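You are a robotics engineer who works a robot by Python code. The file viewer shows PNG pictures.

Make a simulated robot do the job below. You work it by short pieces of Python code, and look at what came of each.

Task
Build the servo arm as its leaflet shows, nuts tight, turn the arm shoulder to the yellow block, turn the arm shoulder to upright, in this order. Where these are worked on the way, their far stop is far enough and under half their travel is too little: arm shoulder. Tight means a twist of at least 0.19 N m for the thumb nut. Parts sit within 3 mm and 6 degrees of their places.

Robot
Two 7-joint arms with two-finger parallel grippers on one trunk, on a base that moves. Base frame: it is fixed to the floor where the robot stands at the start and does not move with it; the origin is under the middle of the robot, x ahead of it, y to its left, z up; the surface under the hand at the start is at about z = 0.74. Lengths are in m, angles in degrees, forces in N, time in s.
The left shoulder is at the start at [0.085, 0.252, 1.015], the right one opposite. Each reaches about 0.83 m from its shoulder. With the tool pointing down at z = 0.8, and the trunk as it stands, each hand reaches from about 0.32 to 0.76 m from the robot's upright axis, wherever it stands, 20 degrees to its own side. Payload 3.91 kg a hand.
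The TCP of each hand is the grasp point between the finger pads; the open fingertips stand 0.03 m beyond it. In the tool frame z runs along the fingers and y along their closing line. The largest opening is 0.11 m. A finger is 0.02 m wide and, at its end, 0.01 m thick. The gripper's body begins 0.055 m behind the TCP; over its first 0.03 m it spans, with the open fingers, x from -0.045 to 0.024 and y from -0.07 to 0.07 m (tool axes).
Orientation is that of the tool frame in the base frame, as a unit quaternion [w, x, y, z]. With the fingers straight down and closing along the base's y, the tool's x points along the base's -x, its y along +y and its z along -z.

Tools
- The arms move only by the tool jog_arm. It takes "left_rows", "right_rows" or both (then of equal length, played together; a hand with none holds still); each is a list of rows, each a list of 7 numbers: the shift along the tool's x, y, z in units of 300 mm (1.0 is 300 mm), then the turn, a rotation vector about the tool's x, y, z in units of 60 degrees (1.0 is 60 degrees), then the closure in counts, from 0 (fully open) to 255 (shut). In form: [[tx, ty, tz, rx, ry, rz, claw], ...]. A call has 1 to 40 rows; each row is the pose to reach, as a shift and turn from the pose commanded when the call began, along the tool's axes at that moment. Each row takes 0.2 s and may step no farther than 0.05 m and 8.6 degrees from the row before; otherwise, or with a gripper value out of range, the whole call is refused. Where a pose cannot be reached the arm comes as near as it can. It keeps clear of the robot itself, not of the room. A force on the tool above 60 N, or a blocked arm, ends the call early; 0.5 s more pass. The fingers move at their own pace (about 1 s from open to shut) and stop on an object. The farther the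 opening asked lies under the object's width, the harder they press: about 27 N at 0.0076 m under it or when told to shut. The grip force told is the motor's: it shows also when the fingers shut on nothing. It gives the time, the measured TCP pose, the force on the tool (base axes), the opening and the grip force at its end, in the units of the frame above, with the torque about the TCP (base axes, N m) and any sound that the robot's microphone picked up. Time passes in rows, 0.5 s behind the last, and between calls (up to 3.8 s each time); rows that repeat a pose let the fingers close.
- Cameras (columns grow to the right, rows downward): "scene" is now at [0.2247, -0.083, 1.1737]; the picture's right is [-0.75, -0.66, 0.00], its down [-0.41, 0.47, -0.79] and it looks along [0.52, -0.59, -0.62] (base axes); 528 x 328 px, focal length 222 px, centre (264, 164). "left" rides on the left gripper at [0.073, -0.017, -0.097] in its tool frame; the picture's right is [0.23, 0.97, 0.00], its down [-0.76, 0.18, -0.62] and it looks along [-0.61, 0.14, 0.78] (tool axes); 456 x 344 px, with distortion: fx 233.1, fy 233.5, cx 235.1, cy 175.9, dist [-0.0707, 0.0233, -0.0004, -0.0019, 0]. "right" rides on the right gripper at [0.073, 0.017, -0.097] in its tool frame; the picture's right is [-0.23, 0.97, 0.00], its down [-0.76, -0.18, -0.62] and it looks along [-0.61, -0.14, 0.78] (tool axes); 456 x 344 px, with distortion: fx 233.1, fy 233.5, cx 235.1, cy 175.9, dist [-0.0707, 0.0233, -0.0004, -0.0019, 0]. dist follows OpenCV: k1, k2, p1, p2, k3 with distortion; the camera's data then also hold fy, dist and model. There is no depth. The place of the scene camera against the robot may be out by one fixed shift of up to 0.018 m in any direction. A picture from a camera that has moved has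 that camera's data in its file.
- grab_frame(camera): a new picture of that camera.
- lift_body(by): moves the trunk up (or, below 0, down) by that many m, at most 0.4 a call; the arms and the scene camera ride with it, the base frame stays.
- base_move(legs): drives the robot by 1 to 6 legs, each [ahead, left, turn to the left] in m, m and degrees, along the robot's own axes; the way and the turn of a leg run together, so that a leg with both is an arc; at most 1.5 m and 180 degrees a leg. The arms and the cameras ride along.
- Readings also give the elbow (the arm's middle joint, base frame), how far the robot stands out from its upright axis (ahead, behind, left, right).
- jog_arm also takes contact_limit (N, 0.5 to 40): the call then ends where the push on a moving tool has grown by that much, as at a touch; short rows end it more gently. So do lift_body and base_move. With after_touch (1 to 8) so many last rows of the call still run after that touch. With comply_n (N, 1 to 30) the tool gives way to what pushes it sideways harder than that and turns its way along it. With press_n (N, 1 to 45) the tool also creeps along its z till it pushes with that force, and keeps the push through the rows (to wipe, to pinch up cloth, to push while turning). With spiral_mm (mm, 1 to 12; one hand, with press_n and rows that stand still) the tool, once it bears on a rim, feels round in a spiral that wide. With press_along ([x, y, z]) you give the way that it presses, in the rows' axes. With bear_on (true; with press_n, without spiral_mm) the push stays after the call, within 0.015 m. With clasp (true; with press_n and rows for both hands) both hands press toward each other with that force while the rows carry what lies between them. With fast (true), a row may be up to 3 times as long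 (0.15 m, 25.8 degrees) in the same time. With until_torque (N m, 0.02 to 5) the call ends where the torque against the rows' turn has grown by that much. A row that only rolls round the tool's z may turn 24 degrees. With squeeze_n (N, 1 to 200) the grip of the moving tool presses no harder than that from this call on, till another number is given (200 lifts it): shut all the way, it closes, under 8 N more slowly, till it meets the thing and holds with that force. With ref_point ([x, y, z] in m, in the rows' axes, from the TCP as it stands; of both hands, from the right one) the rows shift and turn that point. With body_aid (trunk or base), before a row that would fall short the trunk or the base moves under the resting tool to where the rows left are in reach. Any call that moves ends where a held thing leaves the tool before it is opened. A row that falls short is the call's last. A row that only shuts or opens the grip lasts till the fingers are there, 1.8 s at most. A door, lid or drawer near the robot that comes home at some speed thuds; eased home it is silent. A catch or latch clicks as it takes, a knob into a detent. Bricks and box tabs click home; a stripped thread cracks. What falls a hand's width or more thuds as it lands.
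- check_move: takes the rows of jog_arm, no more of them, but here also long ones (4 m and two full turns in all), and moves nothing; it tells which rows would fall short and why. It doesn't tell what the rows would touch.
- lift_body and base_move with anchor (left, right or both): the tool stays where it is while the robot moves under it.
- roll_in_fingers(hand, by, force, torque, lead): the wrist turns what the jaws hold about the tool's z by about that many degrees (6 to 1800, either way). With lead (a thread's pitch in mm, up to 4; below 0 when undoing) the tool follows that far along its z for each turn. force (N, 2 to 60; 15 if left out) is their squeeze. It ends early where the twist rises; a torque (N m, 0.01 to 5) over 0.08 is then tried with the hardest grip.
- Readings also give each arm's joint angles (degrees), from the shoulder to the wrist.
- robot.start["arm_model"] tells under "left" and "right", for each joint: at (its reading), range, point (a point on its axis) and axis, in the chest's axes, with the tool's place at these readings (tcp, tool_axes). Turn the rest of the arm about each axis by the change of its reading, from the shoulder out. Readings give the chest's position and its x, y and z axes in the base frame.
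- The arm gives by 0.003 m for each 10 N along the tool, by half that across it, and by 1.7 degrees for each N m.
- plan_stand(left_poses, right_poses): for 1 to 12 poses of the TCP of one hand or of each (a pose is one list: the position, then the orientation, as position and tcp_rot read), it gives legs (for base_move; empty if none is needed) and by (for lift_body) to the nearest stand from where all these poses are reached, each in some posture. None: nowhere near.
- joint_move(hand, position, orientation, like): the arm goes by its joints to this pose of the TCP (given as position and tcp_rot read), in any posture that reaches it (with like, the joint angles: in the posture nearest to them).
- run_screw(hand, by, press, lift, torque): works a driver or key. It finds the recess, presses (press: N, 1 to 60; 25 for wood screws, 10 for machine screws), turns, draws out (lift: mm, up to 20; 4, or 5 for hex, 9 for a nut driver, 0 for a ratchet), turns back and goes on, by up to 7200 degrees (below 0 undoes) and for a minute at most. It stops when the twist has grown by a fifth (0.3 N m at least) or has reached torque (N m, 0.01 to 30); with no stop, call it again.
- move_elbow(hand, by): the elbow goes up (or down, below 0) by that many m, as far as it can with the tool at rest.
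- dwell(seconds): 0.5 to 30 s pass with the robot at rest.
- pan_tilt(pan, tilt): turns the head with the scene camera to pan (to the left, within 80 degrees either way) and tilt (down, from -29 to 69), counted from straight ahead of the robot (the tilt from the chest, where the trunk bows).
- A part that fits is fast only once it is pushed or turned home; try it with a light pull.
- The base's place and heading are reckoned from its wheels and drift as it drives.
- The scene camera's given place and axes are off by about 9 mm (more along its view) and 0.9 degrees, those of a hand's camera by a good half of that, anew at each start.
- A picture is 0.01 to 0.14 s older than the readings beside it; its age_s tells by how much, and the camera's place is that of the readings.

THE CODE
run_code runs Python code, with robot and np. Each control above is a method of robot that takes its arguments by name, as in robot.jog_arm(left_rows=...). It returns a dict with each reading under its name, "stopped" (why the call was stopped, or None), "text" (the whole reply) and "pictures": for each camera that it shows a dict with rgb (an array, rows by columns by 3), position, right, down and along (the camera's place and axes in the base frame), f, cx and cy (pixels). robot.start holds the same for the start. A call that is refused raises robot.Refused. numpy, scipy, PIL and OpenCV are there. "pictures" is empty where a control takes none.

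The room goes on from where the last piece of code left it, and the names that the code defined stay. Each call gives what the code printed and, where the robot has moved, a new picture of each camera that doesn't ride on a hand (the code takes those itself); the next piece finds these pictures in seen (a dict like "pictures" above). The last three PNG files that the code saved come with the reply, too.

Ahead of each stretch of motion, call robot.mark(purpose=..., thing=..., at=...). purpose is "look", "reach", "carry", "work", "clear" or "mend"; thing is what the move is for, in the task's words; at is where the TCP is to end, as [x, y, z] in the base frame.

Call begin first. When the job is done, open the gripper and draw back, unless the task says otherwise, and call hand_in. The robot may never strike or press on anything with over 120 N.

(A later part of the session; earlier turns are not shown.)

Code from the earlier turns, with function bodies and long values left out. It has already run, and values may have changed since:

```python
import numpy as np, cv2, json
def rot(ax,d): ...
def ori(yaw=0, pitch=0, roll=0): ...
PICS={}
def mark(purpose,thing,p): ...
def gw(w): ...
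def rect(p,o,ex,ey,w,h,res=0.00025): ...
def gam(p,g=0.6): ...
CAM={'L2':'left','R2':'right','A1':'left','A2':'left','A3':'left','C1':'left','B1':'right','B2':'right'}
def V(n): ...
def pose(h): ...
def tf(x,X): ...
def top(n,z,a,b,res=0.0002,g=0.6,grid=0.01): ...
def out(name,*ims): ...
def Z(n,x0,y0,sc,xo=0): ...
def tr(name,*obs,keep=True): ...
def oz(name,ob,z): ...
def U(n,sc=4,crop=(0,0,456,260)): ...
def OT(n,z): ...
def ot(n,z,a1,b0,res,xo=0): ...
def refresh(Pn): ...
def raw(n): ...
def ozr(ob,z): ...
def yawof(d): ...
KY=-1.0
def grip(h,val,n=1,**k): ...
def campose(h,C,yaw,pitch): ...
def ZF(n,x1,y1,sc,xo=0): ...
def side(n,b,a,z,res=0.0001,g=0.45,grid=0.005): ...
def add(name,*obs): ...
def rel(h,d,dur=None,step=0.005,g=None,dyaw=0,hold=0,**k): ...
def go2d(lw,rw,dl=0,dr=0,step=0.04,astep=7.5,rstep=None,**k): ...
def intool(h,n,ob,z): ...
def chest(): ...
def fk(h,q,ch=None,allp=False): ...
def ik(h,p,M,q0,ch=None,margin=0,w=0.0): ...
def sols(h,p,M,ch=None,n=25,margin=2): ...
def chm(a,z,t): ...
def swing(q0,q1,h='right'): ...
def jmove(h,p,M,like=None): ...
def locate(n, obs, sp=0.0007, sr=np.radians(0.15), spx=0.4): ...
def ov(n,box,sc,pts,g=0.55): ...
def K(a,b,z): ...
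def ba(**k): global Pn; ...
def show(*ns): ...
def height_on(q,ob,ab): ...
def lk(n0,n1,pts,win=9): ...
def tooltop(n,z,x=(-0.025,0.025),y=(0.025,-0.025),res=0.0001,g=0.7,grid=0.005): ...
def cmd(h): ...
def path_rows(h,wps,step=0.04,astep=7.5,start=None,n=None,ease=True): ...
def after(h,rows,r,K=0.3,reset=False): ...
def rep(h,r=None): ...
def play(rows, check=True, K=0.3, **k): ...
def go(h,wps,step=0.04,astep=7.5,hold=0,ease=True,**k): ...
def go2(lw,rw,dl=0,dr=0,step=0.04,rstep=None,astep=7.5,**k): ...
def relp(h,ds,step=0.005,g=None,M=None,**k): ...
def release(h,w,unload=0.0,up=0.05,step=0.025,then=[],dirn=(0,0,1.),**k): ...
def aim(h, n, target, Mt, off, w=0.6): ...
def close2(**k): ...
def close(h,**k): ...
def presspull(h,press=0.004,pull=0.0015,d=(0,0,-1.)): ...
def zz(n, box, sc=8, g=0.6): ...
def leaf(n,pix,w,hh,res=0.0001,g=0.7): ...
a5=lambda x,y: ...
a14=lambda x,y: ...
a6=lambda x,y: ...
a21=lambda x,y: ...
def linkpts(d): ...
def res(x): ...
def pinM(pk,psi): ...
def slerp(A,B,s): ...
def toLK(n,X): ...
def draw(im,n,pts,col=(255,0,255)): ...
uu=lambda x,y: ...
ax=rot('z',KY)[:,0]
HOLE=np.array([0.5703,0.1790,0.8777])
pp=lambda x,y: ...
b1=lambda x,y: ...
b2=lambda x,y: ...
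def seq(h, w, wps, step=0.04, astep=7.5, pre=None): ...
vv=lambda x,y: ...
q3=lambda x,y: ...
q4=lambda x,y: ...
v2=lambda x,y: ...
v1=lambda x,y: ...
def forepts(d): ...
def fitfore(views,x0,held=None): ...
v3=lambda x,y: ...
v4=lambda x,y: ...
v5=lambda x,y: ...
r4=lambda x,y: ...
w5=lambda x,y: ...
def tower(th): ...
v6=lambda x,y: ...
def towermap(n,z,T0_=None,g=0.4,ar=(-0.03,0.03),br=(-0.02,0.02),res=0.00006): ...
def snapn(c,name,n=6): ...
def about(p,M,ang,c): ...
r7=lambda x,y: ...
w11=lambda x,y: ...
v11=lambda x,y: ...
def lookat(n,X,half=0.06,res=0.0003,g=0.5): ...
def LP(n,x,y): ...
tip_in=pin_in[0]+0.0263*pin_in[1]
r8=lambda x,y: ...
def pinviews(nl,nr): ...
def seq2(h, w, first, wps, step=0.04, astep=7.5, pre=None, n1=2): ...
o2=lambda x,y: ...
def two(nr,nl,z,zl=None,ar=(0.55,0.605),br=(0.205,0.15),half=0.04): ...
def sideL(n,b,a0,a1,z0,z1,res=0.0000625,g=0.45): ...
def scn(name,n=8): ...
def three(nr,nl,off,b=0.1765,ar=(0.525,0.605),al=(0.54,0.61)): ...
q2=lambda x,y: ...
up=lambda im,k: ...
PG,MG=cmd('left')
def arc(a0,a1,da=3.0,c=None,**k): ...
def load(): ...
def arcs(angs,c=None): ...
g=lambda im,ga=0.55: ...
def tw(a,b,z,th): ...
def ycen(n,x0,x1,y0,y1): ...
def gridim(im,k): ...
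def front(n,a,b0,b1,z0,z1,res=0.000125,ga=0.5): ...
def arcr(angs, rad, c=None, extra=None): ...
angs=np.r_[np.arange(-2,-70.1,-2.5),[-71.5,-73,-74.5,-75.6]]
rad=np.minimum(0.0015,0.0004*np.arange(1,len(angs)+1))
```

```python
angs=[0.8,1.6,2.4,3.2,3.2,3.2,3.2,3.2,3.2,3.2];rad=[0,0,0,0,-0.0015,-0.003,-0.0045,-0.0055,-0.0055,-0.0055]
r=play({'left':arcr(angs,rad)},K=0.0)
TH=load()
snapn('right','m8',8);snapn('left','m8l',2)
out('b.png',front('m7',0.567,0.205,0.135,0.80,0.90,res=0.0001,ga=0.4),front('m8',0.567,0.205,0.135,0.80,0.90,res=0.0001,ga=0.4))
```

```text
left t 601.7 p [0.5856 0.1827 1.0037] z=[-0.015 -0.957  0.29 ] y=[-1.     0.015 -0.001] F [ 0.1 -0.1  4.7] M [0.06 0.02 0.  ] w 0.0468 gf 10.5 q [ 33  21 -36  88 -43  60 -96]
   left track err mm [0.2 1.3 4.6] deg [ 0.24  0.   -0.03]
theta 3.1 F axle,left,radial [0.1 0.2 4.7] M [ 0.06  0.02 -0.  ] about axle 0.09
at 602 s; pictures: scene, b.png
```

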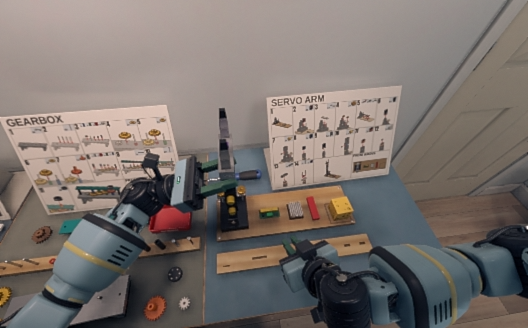

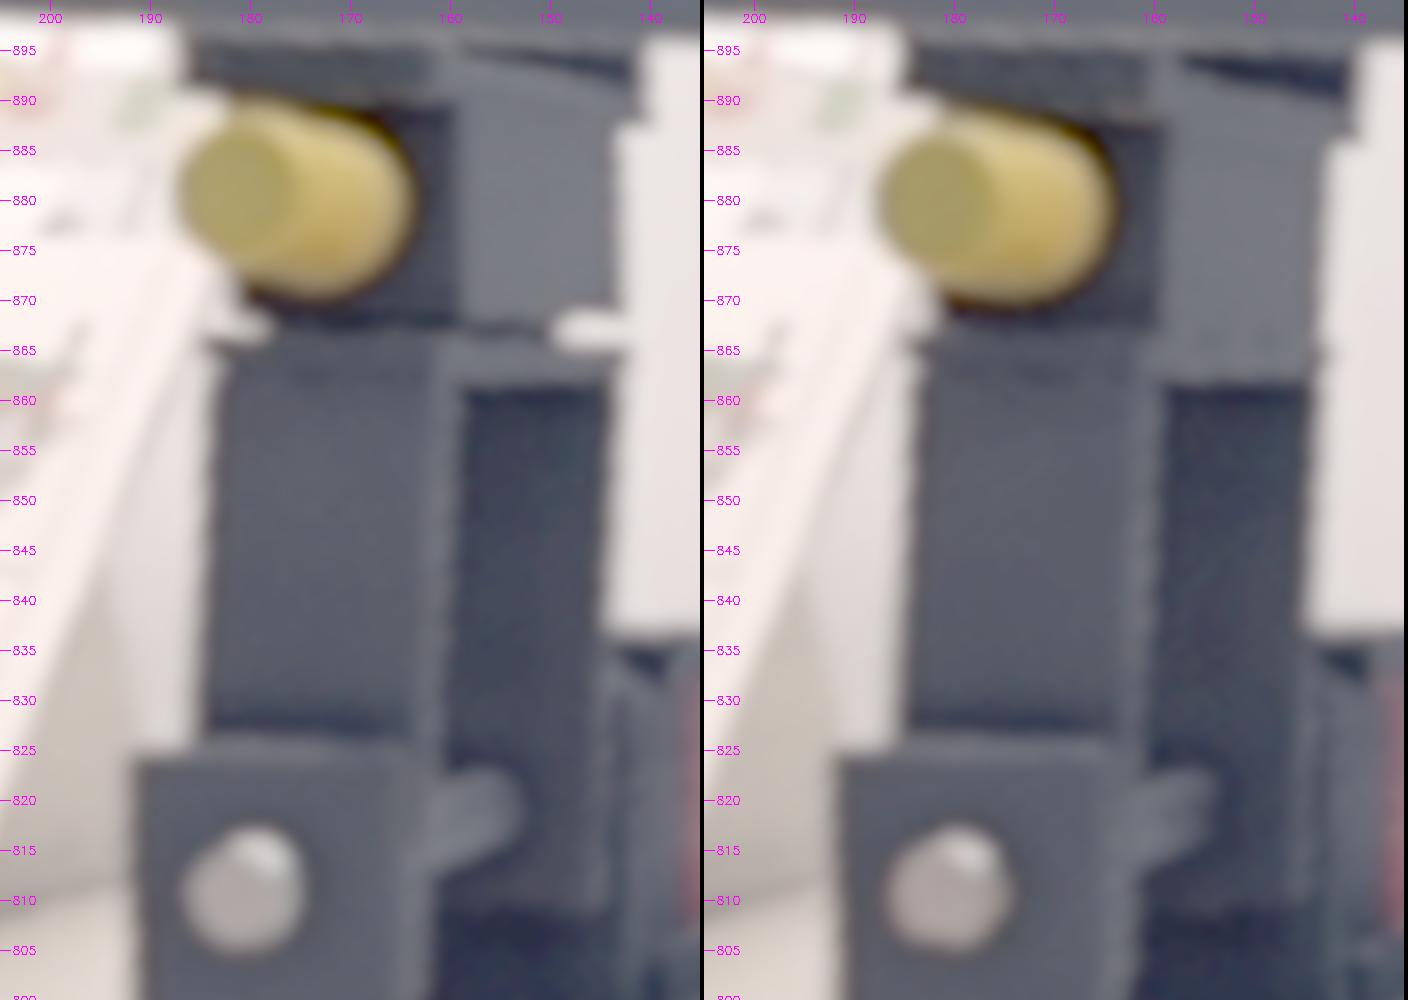

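```python
r=play({'left':arcr([0]*5,[-0.0015,-0.003,-0.004,-0.004,-0.004])},K=0.0,check=False)
TH=load()
snapn('right','m9',8);snapn('left','m9l',2)
out('b.png',front('m8',0.567,0.205,0.135,0.80,0.90,res=0.0001,ga=0.4),front('m9',0.567,0.205,0.135,0.80,0.90,res=0.0001,ga=0.4))
for n in [k for k in PICS if CAM.get(k)=='right' and k[0] in 'PQR' ]:
    t,M=V(n)['tool'];print(n,t.round(4),M[:,2].round(2),M[:,1].round(2))
```

```text
left t 602.8 p [0.5846 0.1809 1.003 ] z=[-0.017 -0.954  0.299] y=[-1.     0.016 -0.003] F [ 0.5 -0.6 11.8] M [-0.15  0.04  0.03] w 0.0468 gf 11.8 q [ 32  21 -36  87 -43  60 -97]
   left track err mm [-0.8 -0.7  7.8] deg [-0.3  -0.14 -0.11]
theta 2.6 F axle,left,radial [ 0.5 -0.1 11.8] M [-0.15  0.04  0.03] about axle -0.01
R2 [ 0.38   -0.4838  1.0513] [ 0. -0. -1.] [-0.  1. -0.]
P1 [ 0.513  -0.0105  0.8164] [-0.64 -0.   -0.77] [ 0.  1. -0.]
P2 [ 0.4842 -0.0112  0.7859] [-0.64  0.   -0.77] [0. 1. 0.]
P3 [ 0.4842 -0.0109  0.786 ] [-0.64  0.   -0.77] [0.   1.   0.01]
P4 [0.4872 0.1716 0.8793] [ 0.77  0.15 -0.62] [0.02 0.97 0.26]
P5 [0.4885 0.1727 0.878 ] [ 0.77  0.15 -0.62] [0.02 0.96 0.26]
P6 [0.5222 0.1758 0.8909] [ 0.77  0.16 -0.62] [0.01 0.96 0.26]
P7 [0.5367 0.175  0.8897] [ 0.77  0.16 -0.62] [0.01 0.96 0.26]
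P8 [0.5393 0.1747 0.8906] [ 0.76  0.16 -0.63] [0.01 0.97 0.26]
Q1 [ 0.4687 -0.0714  0.8459] [ 0.  0. -1.] [0.01 1.   0.  ]
Q2 [ 0.473  -0.0711  0.8008] [-0.  0. -1.] [0.02 1.   0.  ]
Q3 [ 0.473  -0.0708  0.8008] [-0.  0. -1.] [0.02 1.   0.  ]
Q4 [0.5879 0.1818 1.0039] [-0.  0. -1.] [0.02 1.   0.  ]
Q5 [0.5868 0.1787 0.9878] [ 0. -0. -1.] [ 0.02  1.   -0.  ]
Q6 [0.5885 0.1788 0.9766] [ 0. -0. -1.] [ 0.01  1.   -0.  ]
Q7 [0.5874 0.1796 0.9739] [ 0. -0. -1.] [ 0.02  1.   -0.  ]
R1 [0.519  0.0381 0.8097] [-0.77  0.   -0.64] [ 0.  1. -0.]
R2_ [0.4894 0.0391 0.7829] [-0.77  0.   -0.64] [ 0.  1. -0.]
R3 [0.4893 0.0391 0.7829] [-0.77  0.   -0.64] [ 0.  1. -0.]
R4 [0.4846 0.1708 0.9143] [ 0.65  0.12 -0.75] [0.01 0.98 0.17]
R5 [0.4854 0.1708 0.9161] [ 0.65  0.12 -0.75] [0.01 0.98 0.17]
R6 [0.4849 0.1684 0.9133] [ 0.65  0.12 -0.75] [0.02 0.98 0.17]
R7 [0.4854 0.1709 0.9139] [ 0.65  0.12 -0.75] [0.02 0.98 0.17]
R8 [0.5092 0.1763 0.9729] [ 0.64  0.12 -0.75] [0.02 0.98 0.17]
R9 [0.5134 0.1755 0.9731] [ 0.64  0.13 -0.76] [0.01 0.98 0.17]
R10 [0.5149 0.1758 0.974 ] [ 0.6   0.13 -0.79] [0.02 0.98 0.18]
R11 [0.527  0.1754 0.974 ] [ 0.63  0.12 -0.76] [0.02 0.98 0.17]
at 603 s; pictures: scene, b.png
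```

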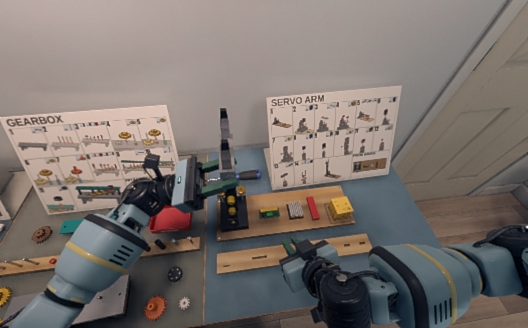

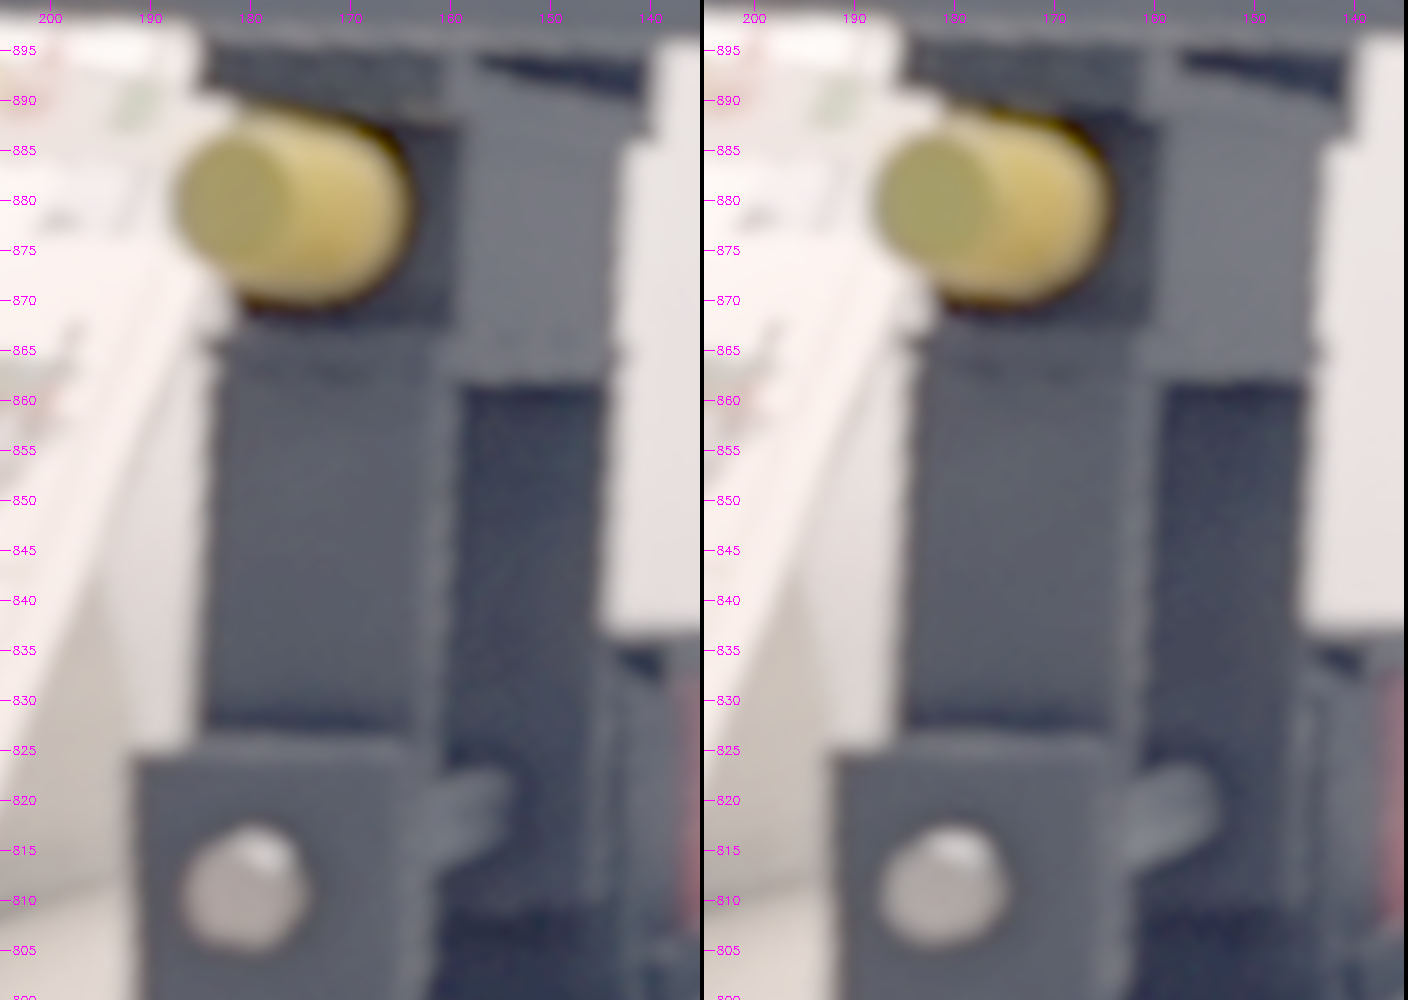

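```python
out('a.png',*[up(g(PICS[n]['rgb'][::-1,::-1][100:330,120:330],0.7),3) for n in ('P4','P7','P8')])
for n in ('P2','P4','P6','P7','P8'): print(n,V(n)['tool'],V(n)['position'])
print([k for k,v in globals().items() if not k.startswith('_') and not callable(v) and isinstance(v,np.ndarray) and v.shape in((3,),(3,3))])
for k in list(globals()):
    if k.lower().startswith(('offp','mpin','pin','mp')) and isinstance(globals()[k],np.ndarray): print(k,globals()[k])
```

```text
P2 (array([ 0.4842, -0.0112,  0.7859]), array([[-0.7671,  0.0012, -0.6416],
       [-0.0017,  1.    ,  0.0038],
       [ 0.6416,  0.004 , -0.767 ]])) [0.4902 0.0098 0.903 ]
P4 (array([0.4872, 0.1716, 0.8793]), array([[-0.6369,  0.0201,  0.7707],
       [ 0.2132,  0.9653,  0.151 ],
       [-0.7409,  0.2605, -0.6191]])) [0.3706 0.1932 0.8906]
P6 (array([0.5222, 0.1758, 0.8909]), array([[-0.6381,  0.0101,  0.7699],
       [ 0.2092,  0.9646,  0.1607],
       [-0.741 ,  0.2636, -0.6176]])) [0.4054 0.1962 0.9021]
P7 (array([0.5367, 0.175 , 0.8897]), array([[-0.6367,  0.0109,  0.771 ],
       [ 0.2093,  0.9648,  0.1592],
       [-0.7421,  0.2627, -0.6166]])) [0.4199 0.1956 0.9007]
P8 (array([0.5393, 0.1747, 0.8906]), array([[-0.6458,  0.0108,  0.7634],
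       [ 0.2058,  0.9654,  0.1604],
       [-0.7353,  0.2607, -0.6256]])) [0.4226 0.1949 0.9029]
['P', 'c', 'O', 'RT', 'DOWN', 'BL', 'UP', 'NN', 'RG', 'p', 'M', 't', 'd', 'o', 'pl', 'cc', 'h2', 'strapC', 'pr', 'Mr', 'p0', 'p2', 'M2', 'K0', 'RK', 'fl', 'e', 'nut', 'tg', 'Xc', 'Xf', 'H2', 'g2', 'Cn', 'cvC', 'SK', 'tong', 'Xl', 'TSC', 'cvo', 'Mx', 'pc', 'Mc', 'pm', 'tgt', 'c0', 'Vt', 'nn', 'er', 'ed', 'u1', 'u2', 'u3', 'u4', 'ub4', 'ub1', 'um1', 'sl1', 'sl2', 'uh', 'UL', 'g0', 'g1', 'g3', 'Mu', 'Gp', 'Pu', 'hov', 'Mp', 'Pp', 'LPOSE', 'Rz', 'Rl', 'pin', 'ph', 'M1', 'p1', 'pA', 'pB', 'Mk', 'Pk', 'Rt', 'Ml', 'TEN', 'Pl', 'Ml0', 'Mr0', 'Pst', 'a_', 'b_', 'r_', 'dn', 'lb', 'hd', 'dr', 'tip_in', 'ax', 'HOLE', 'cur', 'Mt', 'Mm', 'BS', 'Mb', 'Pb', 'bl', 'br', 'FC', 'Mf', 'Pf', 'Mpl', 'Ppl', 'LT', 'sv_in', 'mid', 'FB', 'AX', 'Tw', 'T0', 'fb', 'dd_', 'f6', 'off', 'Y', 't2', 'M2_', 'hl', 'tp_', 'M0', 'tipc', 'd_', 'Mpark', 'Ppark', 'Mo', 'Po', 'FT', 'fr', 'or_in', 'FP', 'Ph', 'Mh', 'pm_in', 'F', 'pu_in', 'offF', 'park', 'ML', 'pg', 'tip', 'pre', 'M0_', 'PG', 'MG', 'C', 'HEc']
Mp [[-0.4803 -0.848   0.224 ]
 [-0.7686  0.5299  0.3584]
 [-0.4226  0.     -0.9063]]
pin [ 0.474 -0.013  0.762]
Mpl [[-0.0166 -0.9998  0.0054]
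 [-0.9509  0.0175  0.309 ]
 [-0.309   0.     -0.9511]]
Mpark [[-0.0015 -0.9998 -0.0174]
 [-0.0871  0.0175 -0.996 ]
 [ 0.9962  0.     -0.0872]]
at 603 s; pictures: a.png
```

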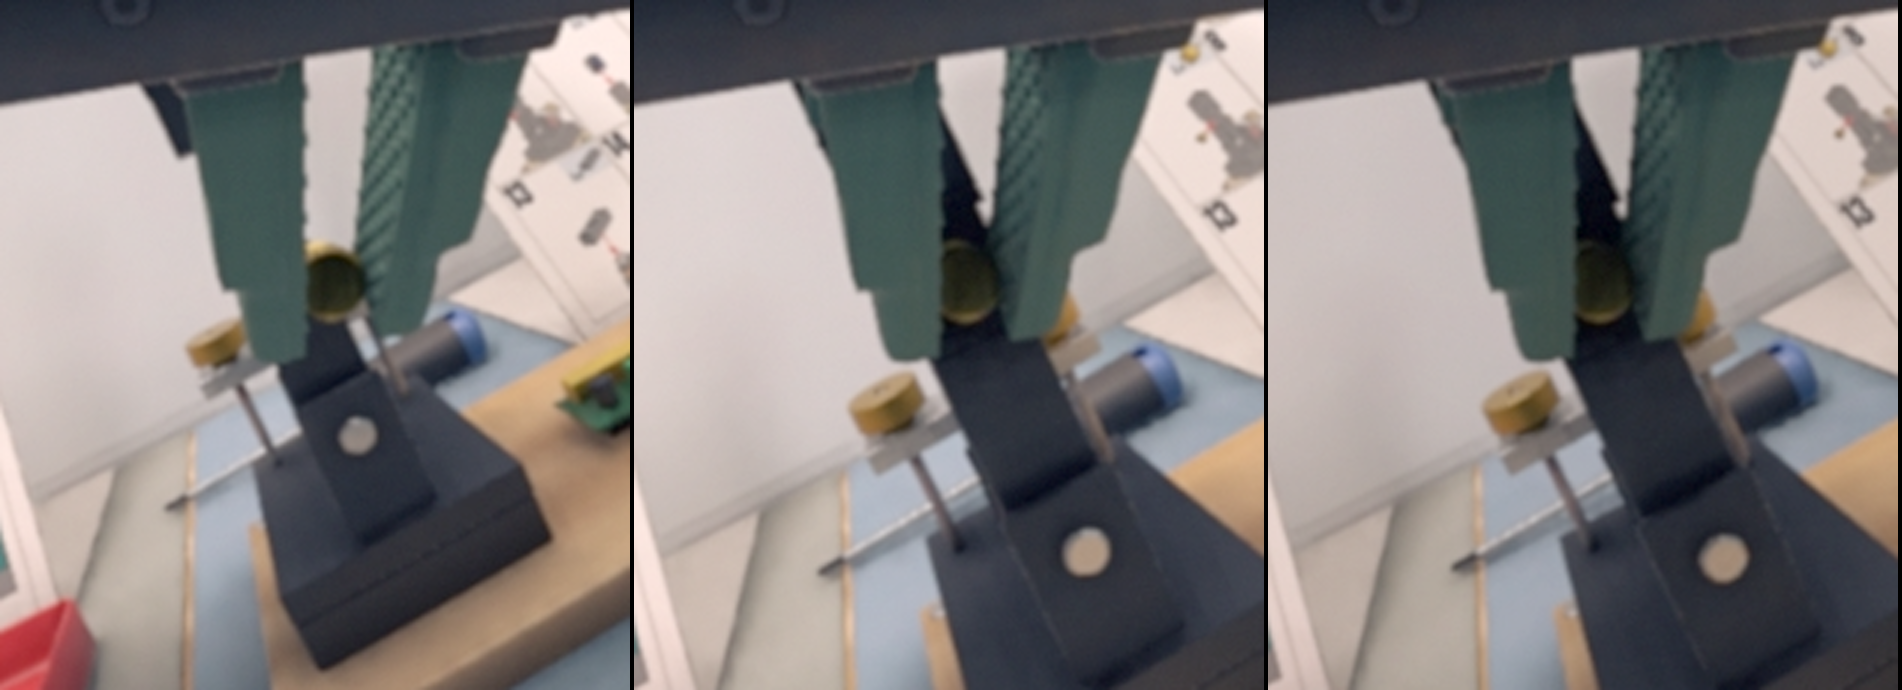

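```python
print('tip_in',tip_in,'HOLE',HOLE)
def boxpts(lo,hi,n=7):
    gs=[np.linspace(lo[i],hi[i],n) for i in range(3)]
    P=np.array(np.meshgrid(*gs)).reshape(3,-1).T
    return P[(np.isclose(P,lo)|np.isclose(P,hi)).any(1)]
def handpts(p,M,w,sy):
    B=[([-0.045,-0.07,-0.085],[0.024,0.07,-0.055]),([-0.048,-0.072,-0.16],[0.035,0.072,-0.085]),([-0.05,-0.05,-0.28],[0.05,0.05,-0.16]),
       ([0.055,sy*0.017-0.022,-0.125],[0.095,sy*0.017+0.022,-0.085])]
    for s in (1,-1):
        B+=[([-0.01,min(s*w/2,s*(w/2+0.012)),0.0],[0.01,max(s*w/2,s*(w/2+0.012)),0.03]),([-0.012,min(s*w/2,s*(w/2+0.026)),-0.055],[0.012,max(s*w/2,s*(w/2+0.026)),0.0])]
    return np.vstack([boxpts(np.array(a),np.array(b),11) for a,b in B])@M.T+p
from scipy.spatial import cKDTree
pl_,Ml_=pose('left');LP_=np.vstack([handpts(pl_,Ml_,0.047,-1),handpts(pl_+[0,0,0.02],Ml_,0.047,-1)]);kt=cKDTree(LP_)
TWp=np.vstack([boxpts(np.array([0.543,0.162,0.945]),np.array([0.56,0.181,0.985])),boxpts(np.array([0.556,0.155,0.94]),np.array([0.61,0.19,1.0])),boxpts(np.array([0.563,0.16,0.888]),np.array([0.61,0.19,0.94])),boxpts(np.array([0.53,0.15,1.06]),np.array([0.62,0.18,1.17]))]);kw=cKDTree(TWp)
head=np.array([0.5625,0.1752,0.8778])
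def pinM(pit,roll): return rot('z',KY)@rot('x',roll)@ori(0,pit)
print(pinM(50,15).round(2))
for pit in (52,58,64,70):
  for roll in (15,30,45,60):
    M=pinM(pit,roll);P=head-M[:,2]*0.0235-ax*0.002
    wps=[(P-ax*0.04,M,gw(0.03)),(P,M)]
    rows,_=path_rows('right',wps,0.04,7.5)
    hp=handpts(P,M,0.03,1)
    print(pit,roll,P.round(4),'left %.3f tower %.3f maxa %.4f'%(kt.query(hp)[0].min(),kw.query(hp)[0].min(),hp[:,0].max()),robot.check_move(right_rows=rows)['text'][:110])
```

```text
tip_in [-0.0192 -0.0004  0.0403] HOLE [0.5703 0.179  0.8777]
[[-0.64  0.02  0.77]
 [ 0.21  0.97  0.15]
 [-0.74  0.26 -0.62]]
52 15 [0.5419 0.1718 0.8918] left 0.001 tower 0.001 maxa 0.5722 every row is in reach
52 30 [0.5419 0.1683 0.8903] left 0.009 tower 0.001 maxa 0.5722 every row is in reach
52 45 [0.5418 0.1653 0.888 ] left 0.016 tower 0.001 maxa 0.5721 every row is in reach
52 60 [0.5418 0.163  0.885 ] left 0.034 tower 0.001 maxa 0.5720 every row is in reach
58 15 [0.5405 0.1724 0.8898] left 0.002 tower 0.001 maxa 0.5717 every row is in reach
58 30 [0.5405 0.1694 0.8886] left 0.017 tower 0.001 maxa 0.5717 every row is in reach
58 45 [0.5404 0.1668 0.8866] left 0.021 tower 0.001 maxa 0.5716 every row is in reach
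58 60 [0.5404 0.1648 0.884 ] left 0.040 tower 0.001 maxa 0.5715 every row is in reach
64 15 [0.5393 0.1729 0.8878] left 0.005 tower 0.000 maxa 0.5712 every row is in reach
64 30 [0.5393 0.1705 0.8867] left 0.019 tower 0.001 maxa 0.5711 every row is in reach
64 45 [0.5393 0.1683 0.8851] left 0.028 tower 0.001 maxa 0.5710 every row is in reach
64 60 [0.5392 0.1667 0.883 ] left 0.039 tower 0.001 maxa 0.5709 every row is in reach
70 15 [0.5384 0.1735 0.8856] left 0.013 tower 0.001 maxa 0.5704 every row is in reach
70 30 [0.5384 0.1716 0.8848] left 0.021 tower 0.002 maxa 0.5704 every row is in reach
70 45 [0.5383 0.1699 0.8835] left 0.032 tower 0.001 maxa 0.5703 every row is in reach
70 60 [0.5383 0.1687 0.8818] left 0.039 tower 0.001 maxa 0.5702 every row is in reach
at 603 s; pictures: scene
```

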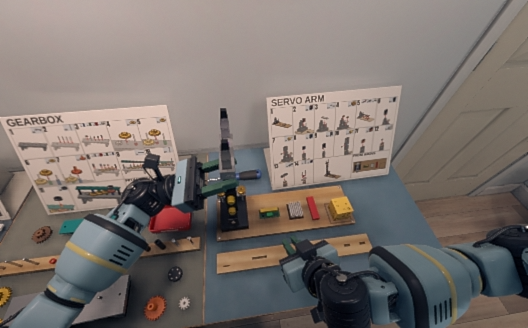

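```python
r=play({'left':arcr([0,0,0,0],[0.0025,0.005,0.005,0.005])},K=0.0,check=False)
TH=load()
MP=pinM(68,22);PP=head-MP[:,2]*0.0235-ax*0.004+MP[:,0]*0.0015
hp=handpts(PP,MP,0.028,1);print(PP,kt.query(hp)[0].min(),kw.query(hp)[0].min(),hp[:,0].max())
mark('mend','pin',PP)
r=go('right',[(np.array([0.485,0.14,0.878]),slerp(cmd('right')[1],MP,0.8),gw(0.028)),(PP-ax*0.035,MP,gw(0.028))],step=0.03,astep=6)
snapn('right','n1',8)
out('a.png',up(g(PICS['n1']['rgb'][::-1,::-1],0.6),3))
out('b.png',front('n1',0.556,0.205,0.145,0.80,0.91,res=0.0001,ga=0.4),front('n1',0.5705,0.205,0.145,0.80,0.91,res=0.0001,ga=0.4))
print(V('n1')['position'],V('n1')['tool'][0])
```

```text
left t 603.7 p [0.5855 0.1807 1.0021] z=[-0.015 -0.955  0.295] y=[-1.     0.015 -0.001] F [ 0.6 -1.5  2.9] M [-0.25 -0.    0.01] w 0.0468 gf 11.6 q [ 32  21 -36  88 -43  60 -97]
   left track err mm [ 0.1 -0.6  1.9] deg [-0.07 -0.02 -0.02]
theta 2.8 F axle,left,radial [ 0.6 -1.4  3. ] M [-0.25 -0.01  0.01] about axle 0.04
[0.5361 0.1729 0.8847] 0.015061411984015052 0.001796729585651068 0.5680951732178046
right t 606.1 p [0.502  0.1722 0.8838] z=[ 0.93   0.125 -0.346] y=[0.016 0.926 0.377] F [-0.7 -0.1  0.3] M [0.   0.02 0.  ] w 0.0282 gf 0.1 q [ 38  16 -90 112 -43 -88 107]
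   right track err mm [ 0.8 -1.3 -0.9] deg [ 0.16 -0.06 -0.  ]
[0.3894 0.2055 0.8637] [0.502  0.1722 0.8838]
at 606 s; pictures: scene, a.png, b.png
```

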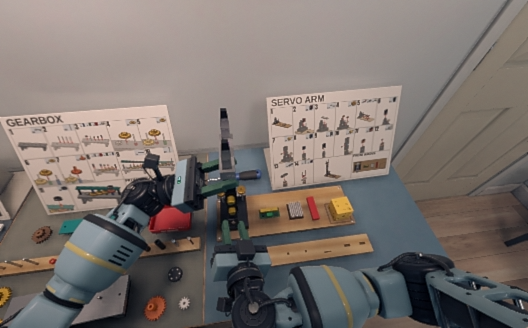

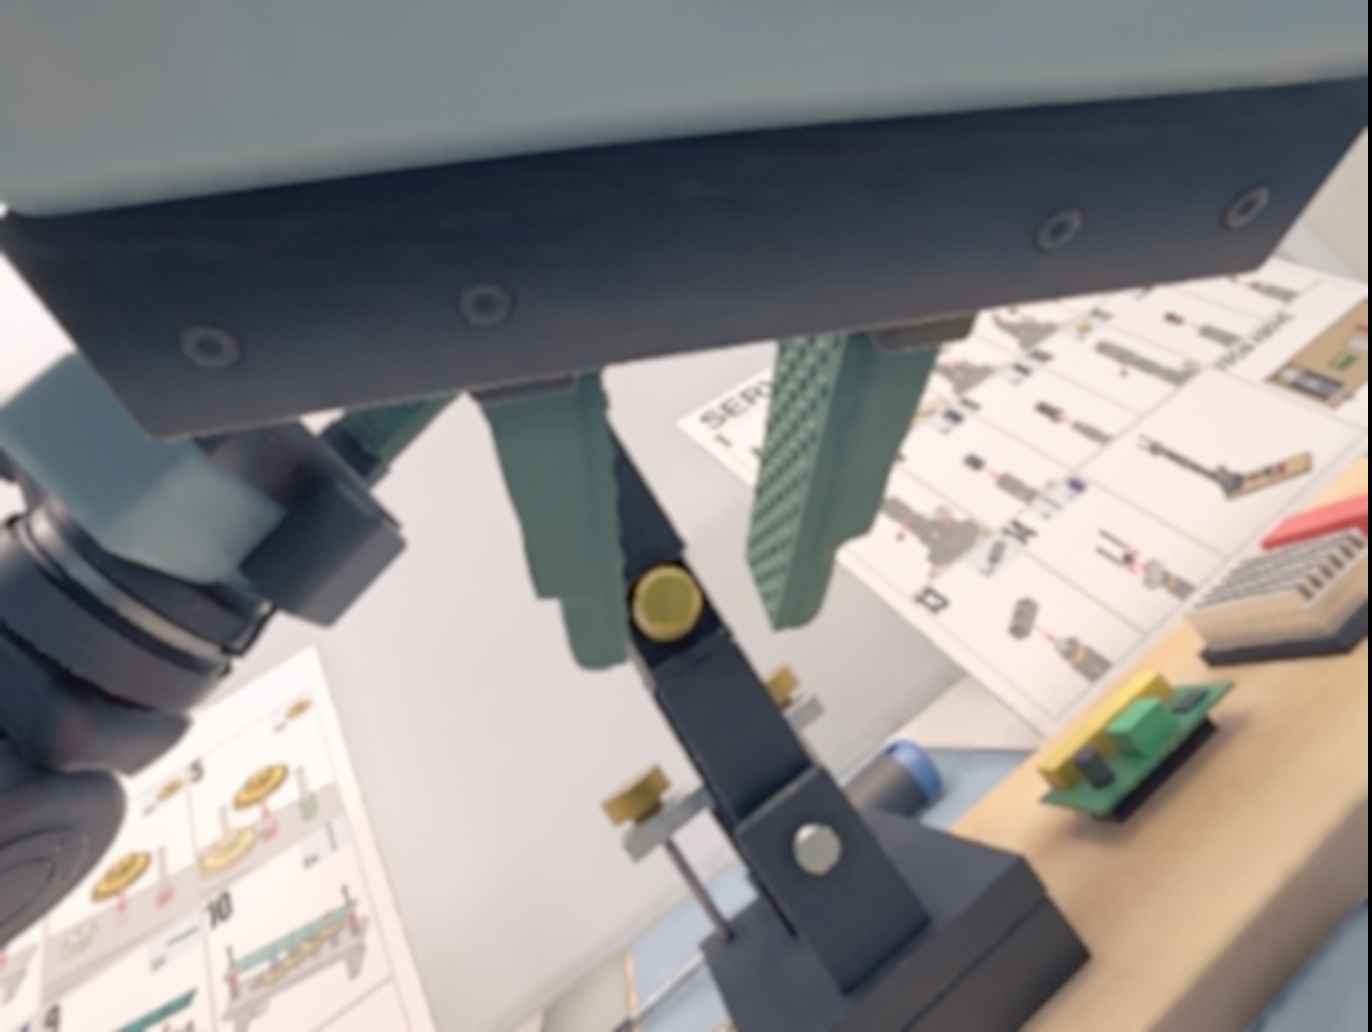

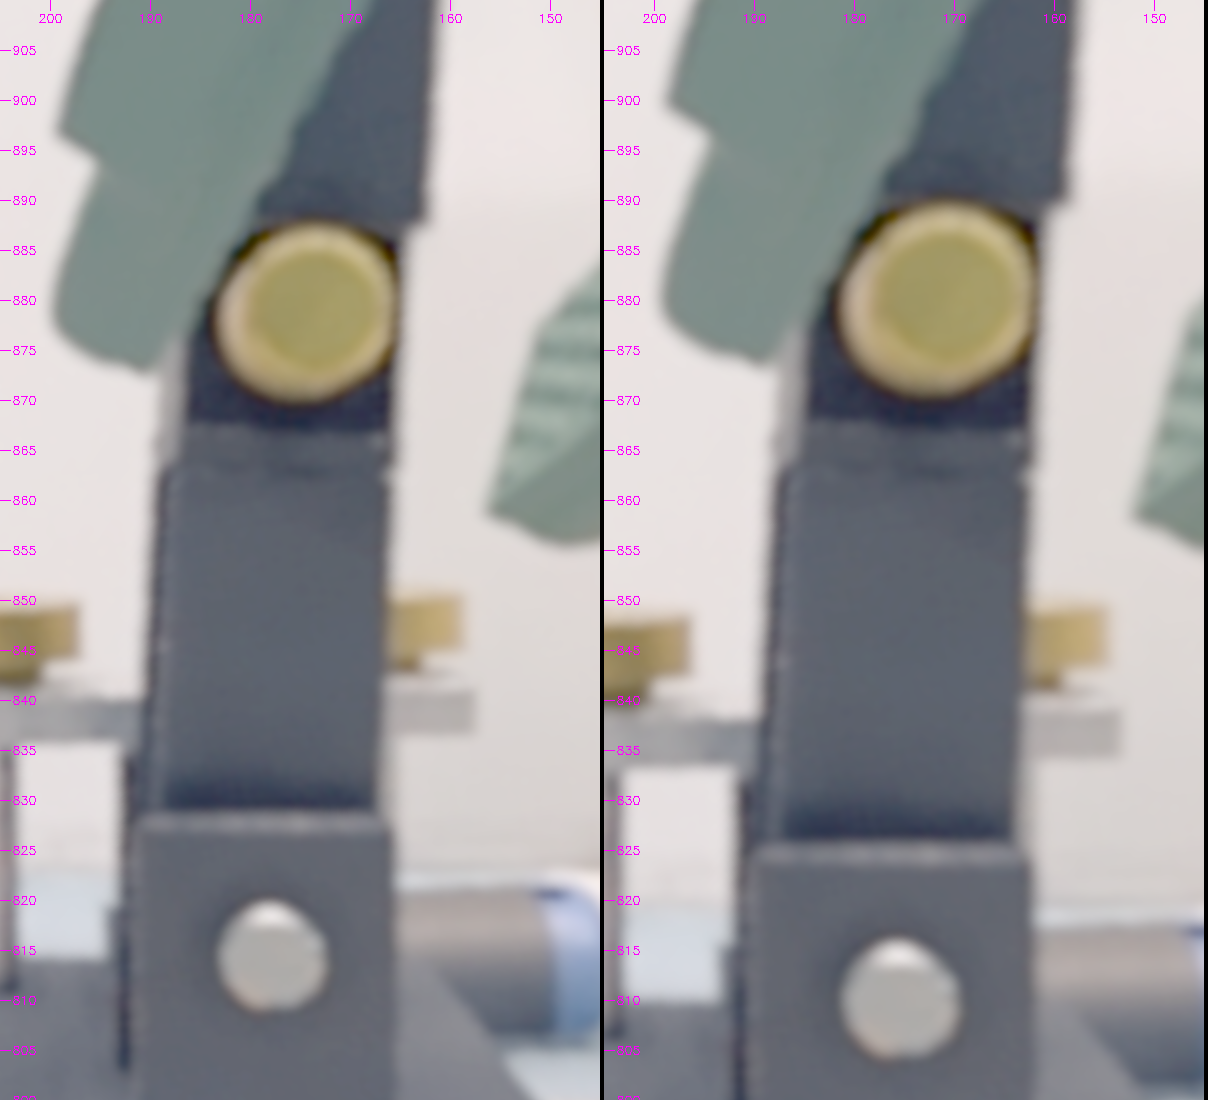

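```python
head=np.array([0.5622,0.1743,0.8797])
PP=head-MP[:,2]*0.0235-ax*0.004+MP[:,0]*0.0015
p=aim('right','n1',PP,MP,[0,0,0],w=1.0)
r=go('right',[(p-ax*0.02,MP),(p,MP)],step=0.005,contact_limit=4)
snapn('right','n2',8);snapn('left','n2l',2)
def toolview(n,o,ex,ey,w,h,res=0.0000833,ga=0.5):
    # picture laid on a plane given in tool axes
    q=raw(n);t,M=q['tool']
    return rect(gam(q,ga),t+M@(np.array(o)-np.array(ex)*w/2-np.array(ey)*h/2),M@np.array(ex),M@np.array(ey),w,h,res).copy()
out('a.png',up(g(PICS['n2']['rgb'][::-1,::-1][110:300,150:320],0.6),5),front('n2',0.554,0.205,0.145,0.83,0.91,res=0.0001,ga=0.4))
t,M=V('n2')['tool'];print(t,t+M@[0,0,0.03],V('n2')['position'],'head in tool',M.T@(head-t))
```

```text
right t 608.3 p [0.5323 0.1729 0.8892] z=[ 0.93   0.124 -0.346] y=[0.016 0.926 0.376] F [-1.5 -0.4 -0.8] M [ 0.01 -0.06  0.03] w 0.0282 gf 0.1 q [ 40  16 -88 110 -40 -85 107]
    ["stopped in row 7 (right hand): the force on the tool changed by as much as was asked; the commanded pose now lies on the row's line, as far along as the tool got"]
[0.5323 0.1729 0.8892] [0.5602 0.1766 0.8788] [0.4197 0.2063 0.869 ] head in tool [-0.0023 -0.0018  0.0313]
at 608 s; pictures: scene, a.png
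```

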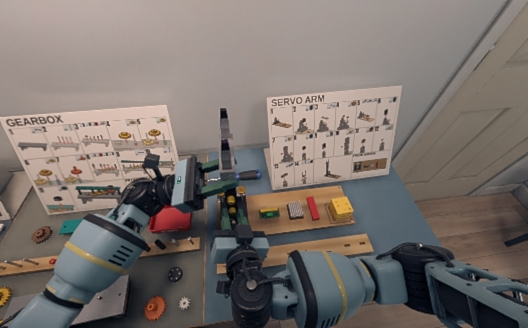

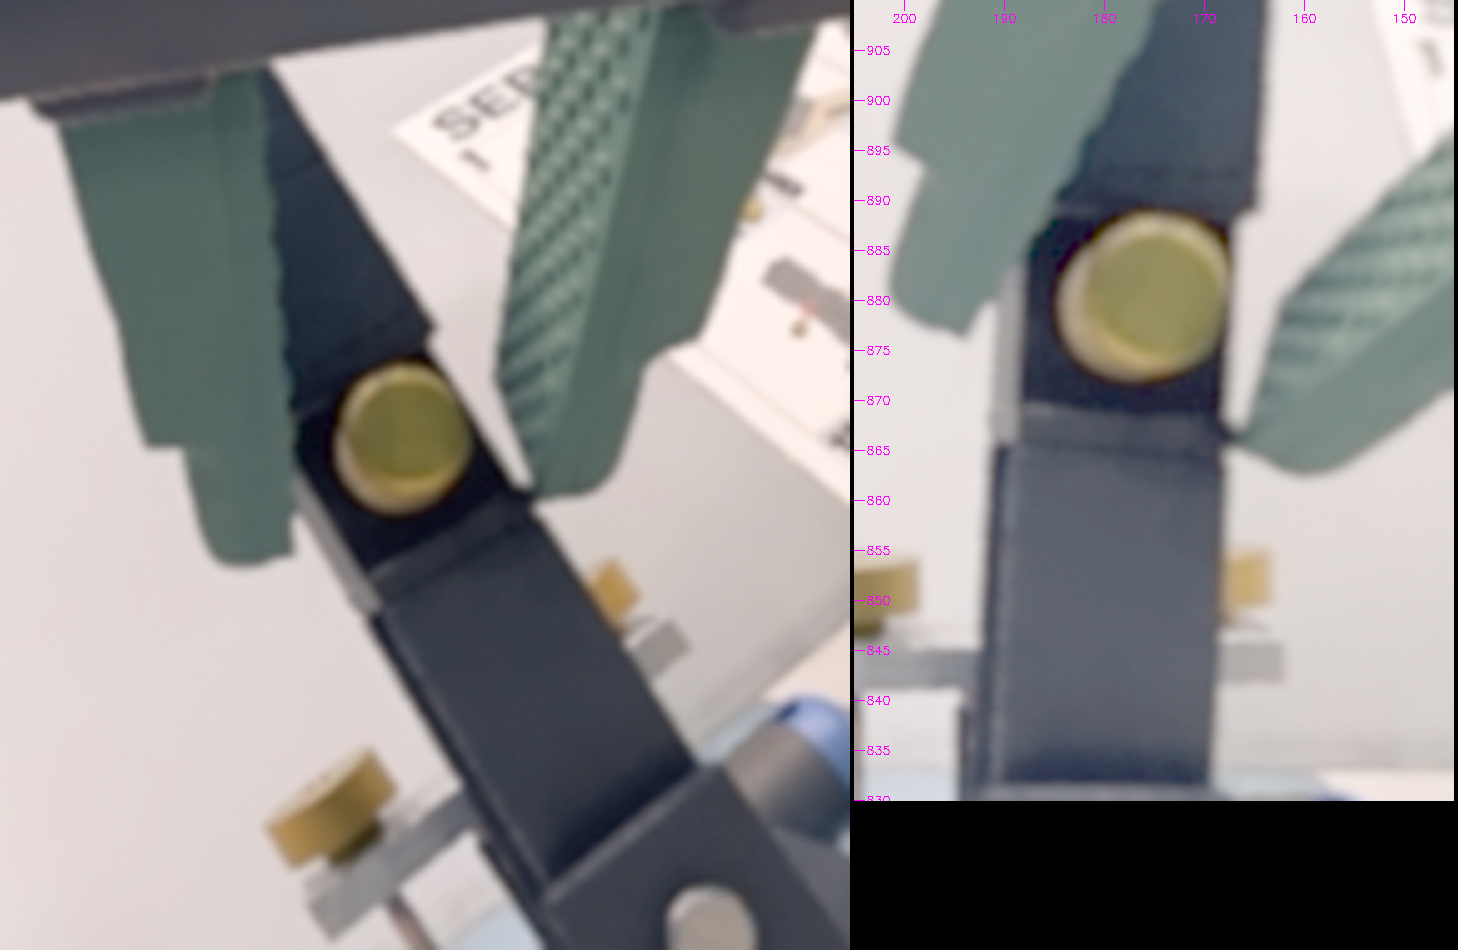

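```python
p,M=cmd('right');dn_=MP[:,0]-ax*(MP[:,0]@ax);dn_/=np.linalg.norm(dn_)
r=go('right',[(p-ax*0.001+dn_*0.0035,MP,gw(0.021)),(p+ax*0.0042+dn_*0.0035,MP,gw(0.021))],step=0.0025,hold=1,contact_limit=5)
snapn('right','n3',8)
out('a.png',up(g(PICS['n3']['rgb'][::-1,::-1][110:300,150:320],0.6),5),front('n3',0.554,0.205,0.145,0.83,0.91,res=0.0001,ga=0.4))
t,M=V('n3')['tool'];print(t,t+M@[0,0,0.03],V('n3')['position'])
```

```text
right t 609.6 p [0.5382 0.1763 0.8841] z=[ 0.929  0.122 -0.348] y=[0.016 0.93  0.368] F [0.2 1.  0.1] M [0.04 0.01 0.  ] w 0.021 gf 0.0 q [ 41  15 -88 108 -40 -84 107]
    ['heard: snap']
   right track err mm [ 1.7  2.2 -1.8] deg [-0.39  0.01 -0.  ]
[0.5382 0.1763 0.8841] [0.5661 0.18   0.8737] [0.4256 0.2094 0.8639]
at 610 s; pictures: scene, a.png
```

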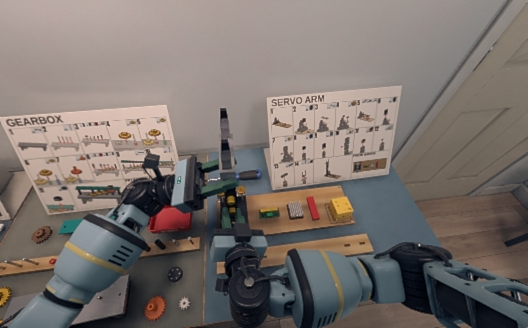

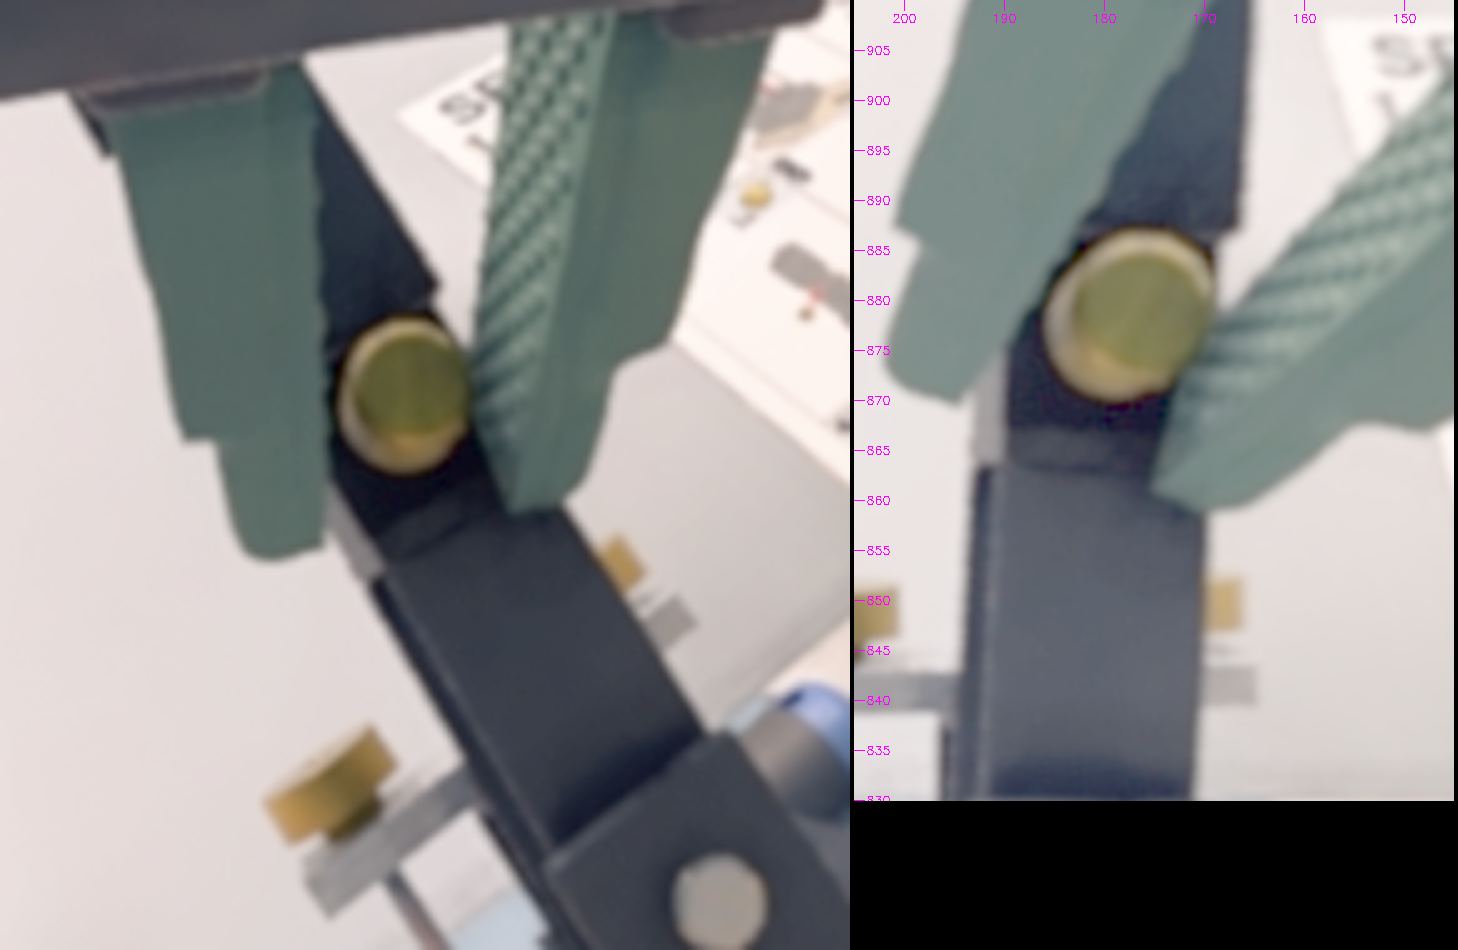

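```python
TH=load()
r=play({'left':arcr([0,0,0,0,0],[0.0015,0.003,0.004,0.004,0.004])},K=0.0,check=False)
TH=load();rep('right')
snapn('right','n4',8)
out('a.png',front('n3',0.5685,0.20,0.15,0.84,0.90,res=0.0000625,ga=0.35),front('n4',0.5685,0.20,0.15,0.84,0.90,res=0.0000625,ga=0.35))
```

```text
theta 2.9 F axle,left,radial [-0.6 -0.4 -0.2] M [-0.03  0.01  0.01] about axle 0.04
left t 610.8 p [0.5862 0.1823 1.0025] z=[-0.013 -0.958  0.288] y=[-1.     0.013 -0.002] F [-2.6 -0.2 -8.7] M [ 0.09 -0.02 -0.01] w 0.0468 gf 11.5 q [ 33  21 -36  88 -43  60 -96]
   left track err mm [ 0.8  1.2 -1.7] deg [ 0.37 -0.05  0.09]
theta 3.3 F axle,left,radial [-2.6 -0.8 -8.7] M [ 0.09 -0.02 -0.01] about axle 0.12
right t 610.8 p [0.5383 0.1763 0.8846] z=[ 0.93   0.122 -0.348] y=[0.016 0.929 0.369] F [-0.5  0.1 -0.1] M [-0.03 -0.03  0.01] w 0.021 gf 0.1 q [ 41  15 -88 108 -40 -84 107]
at 611 s; pictures: scene, a.png
```

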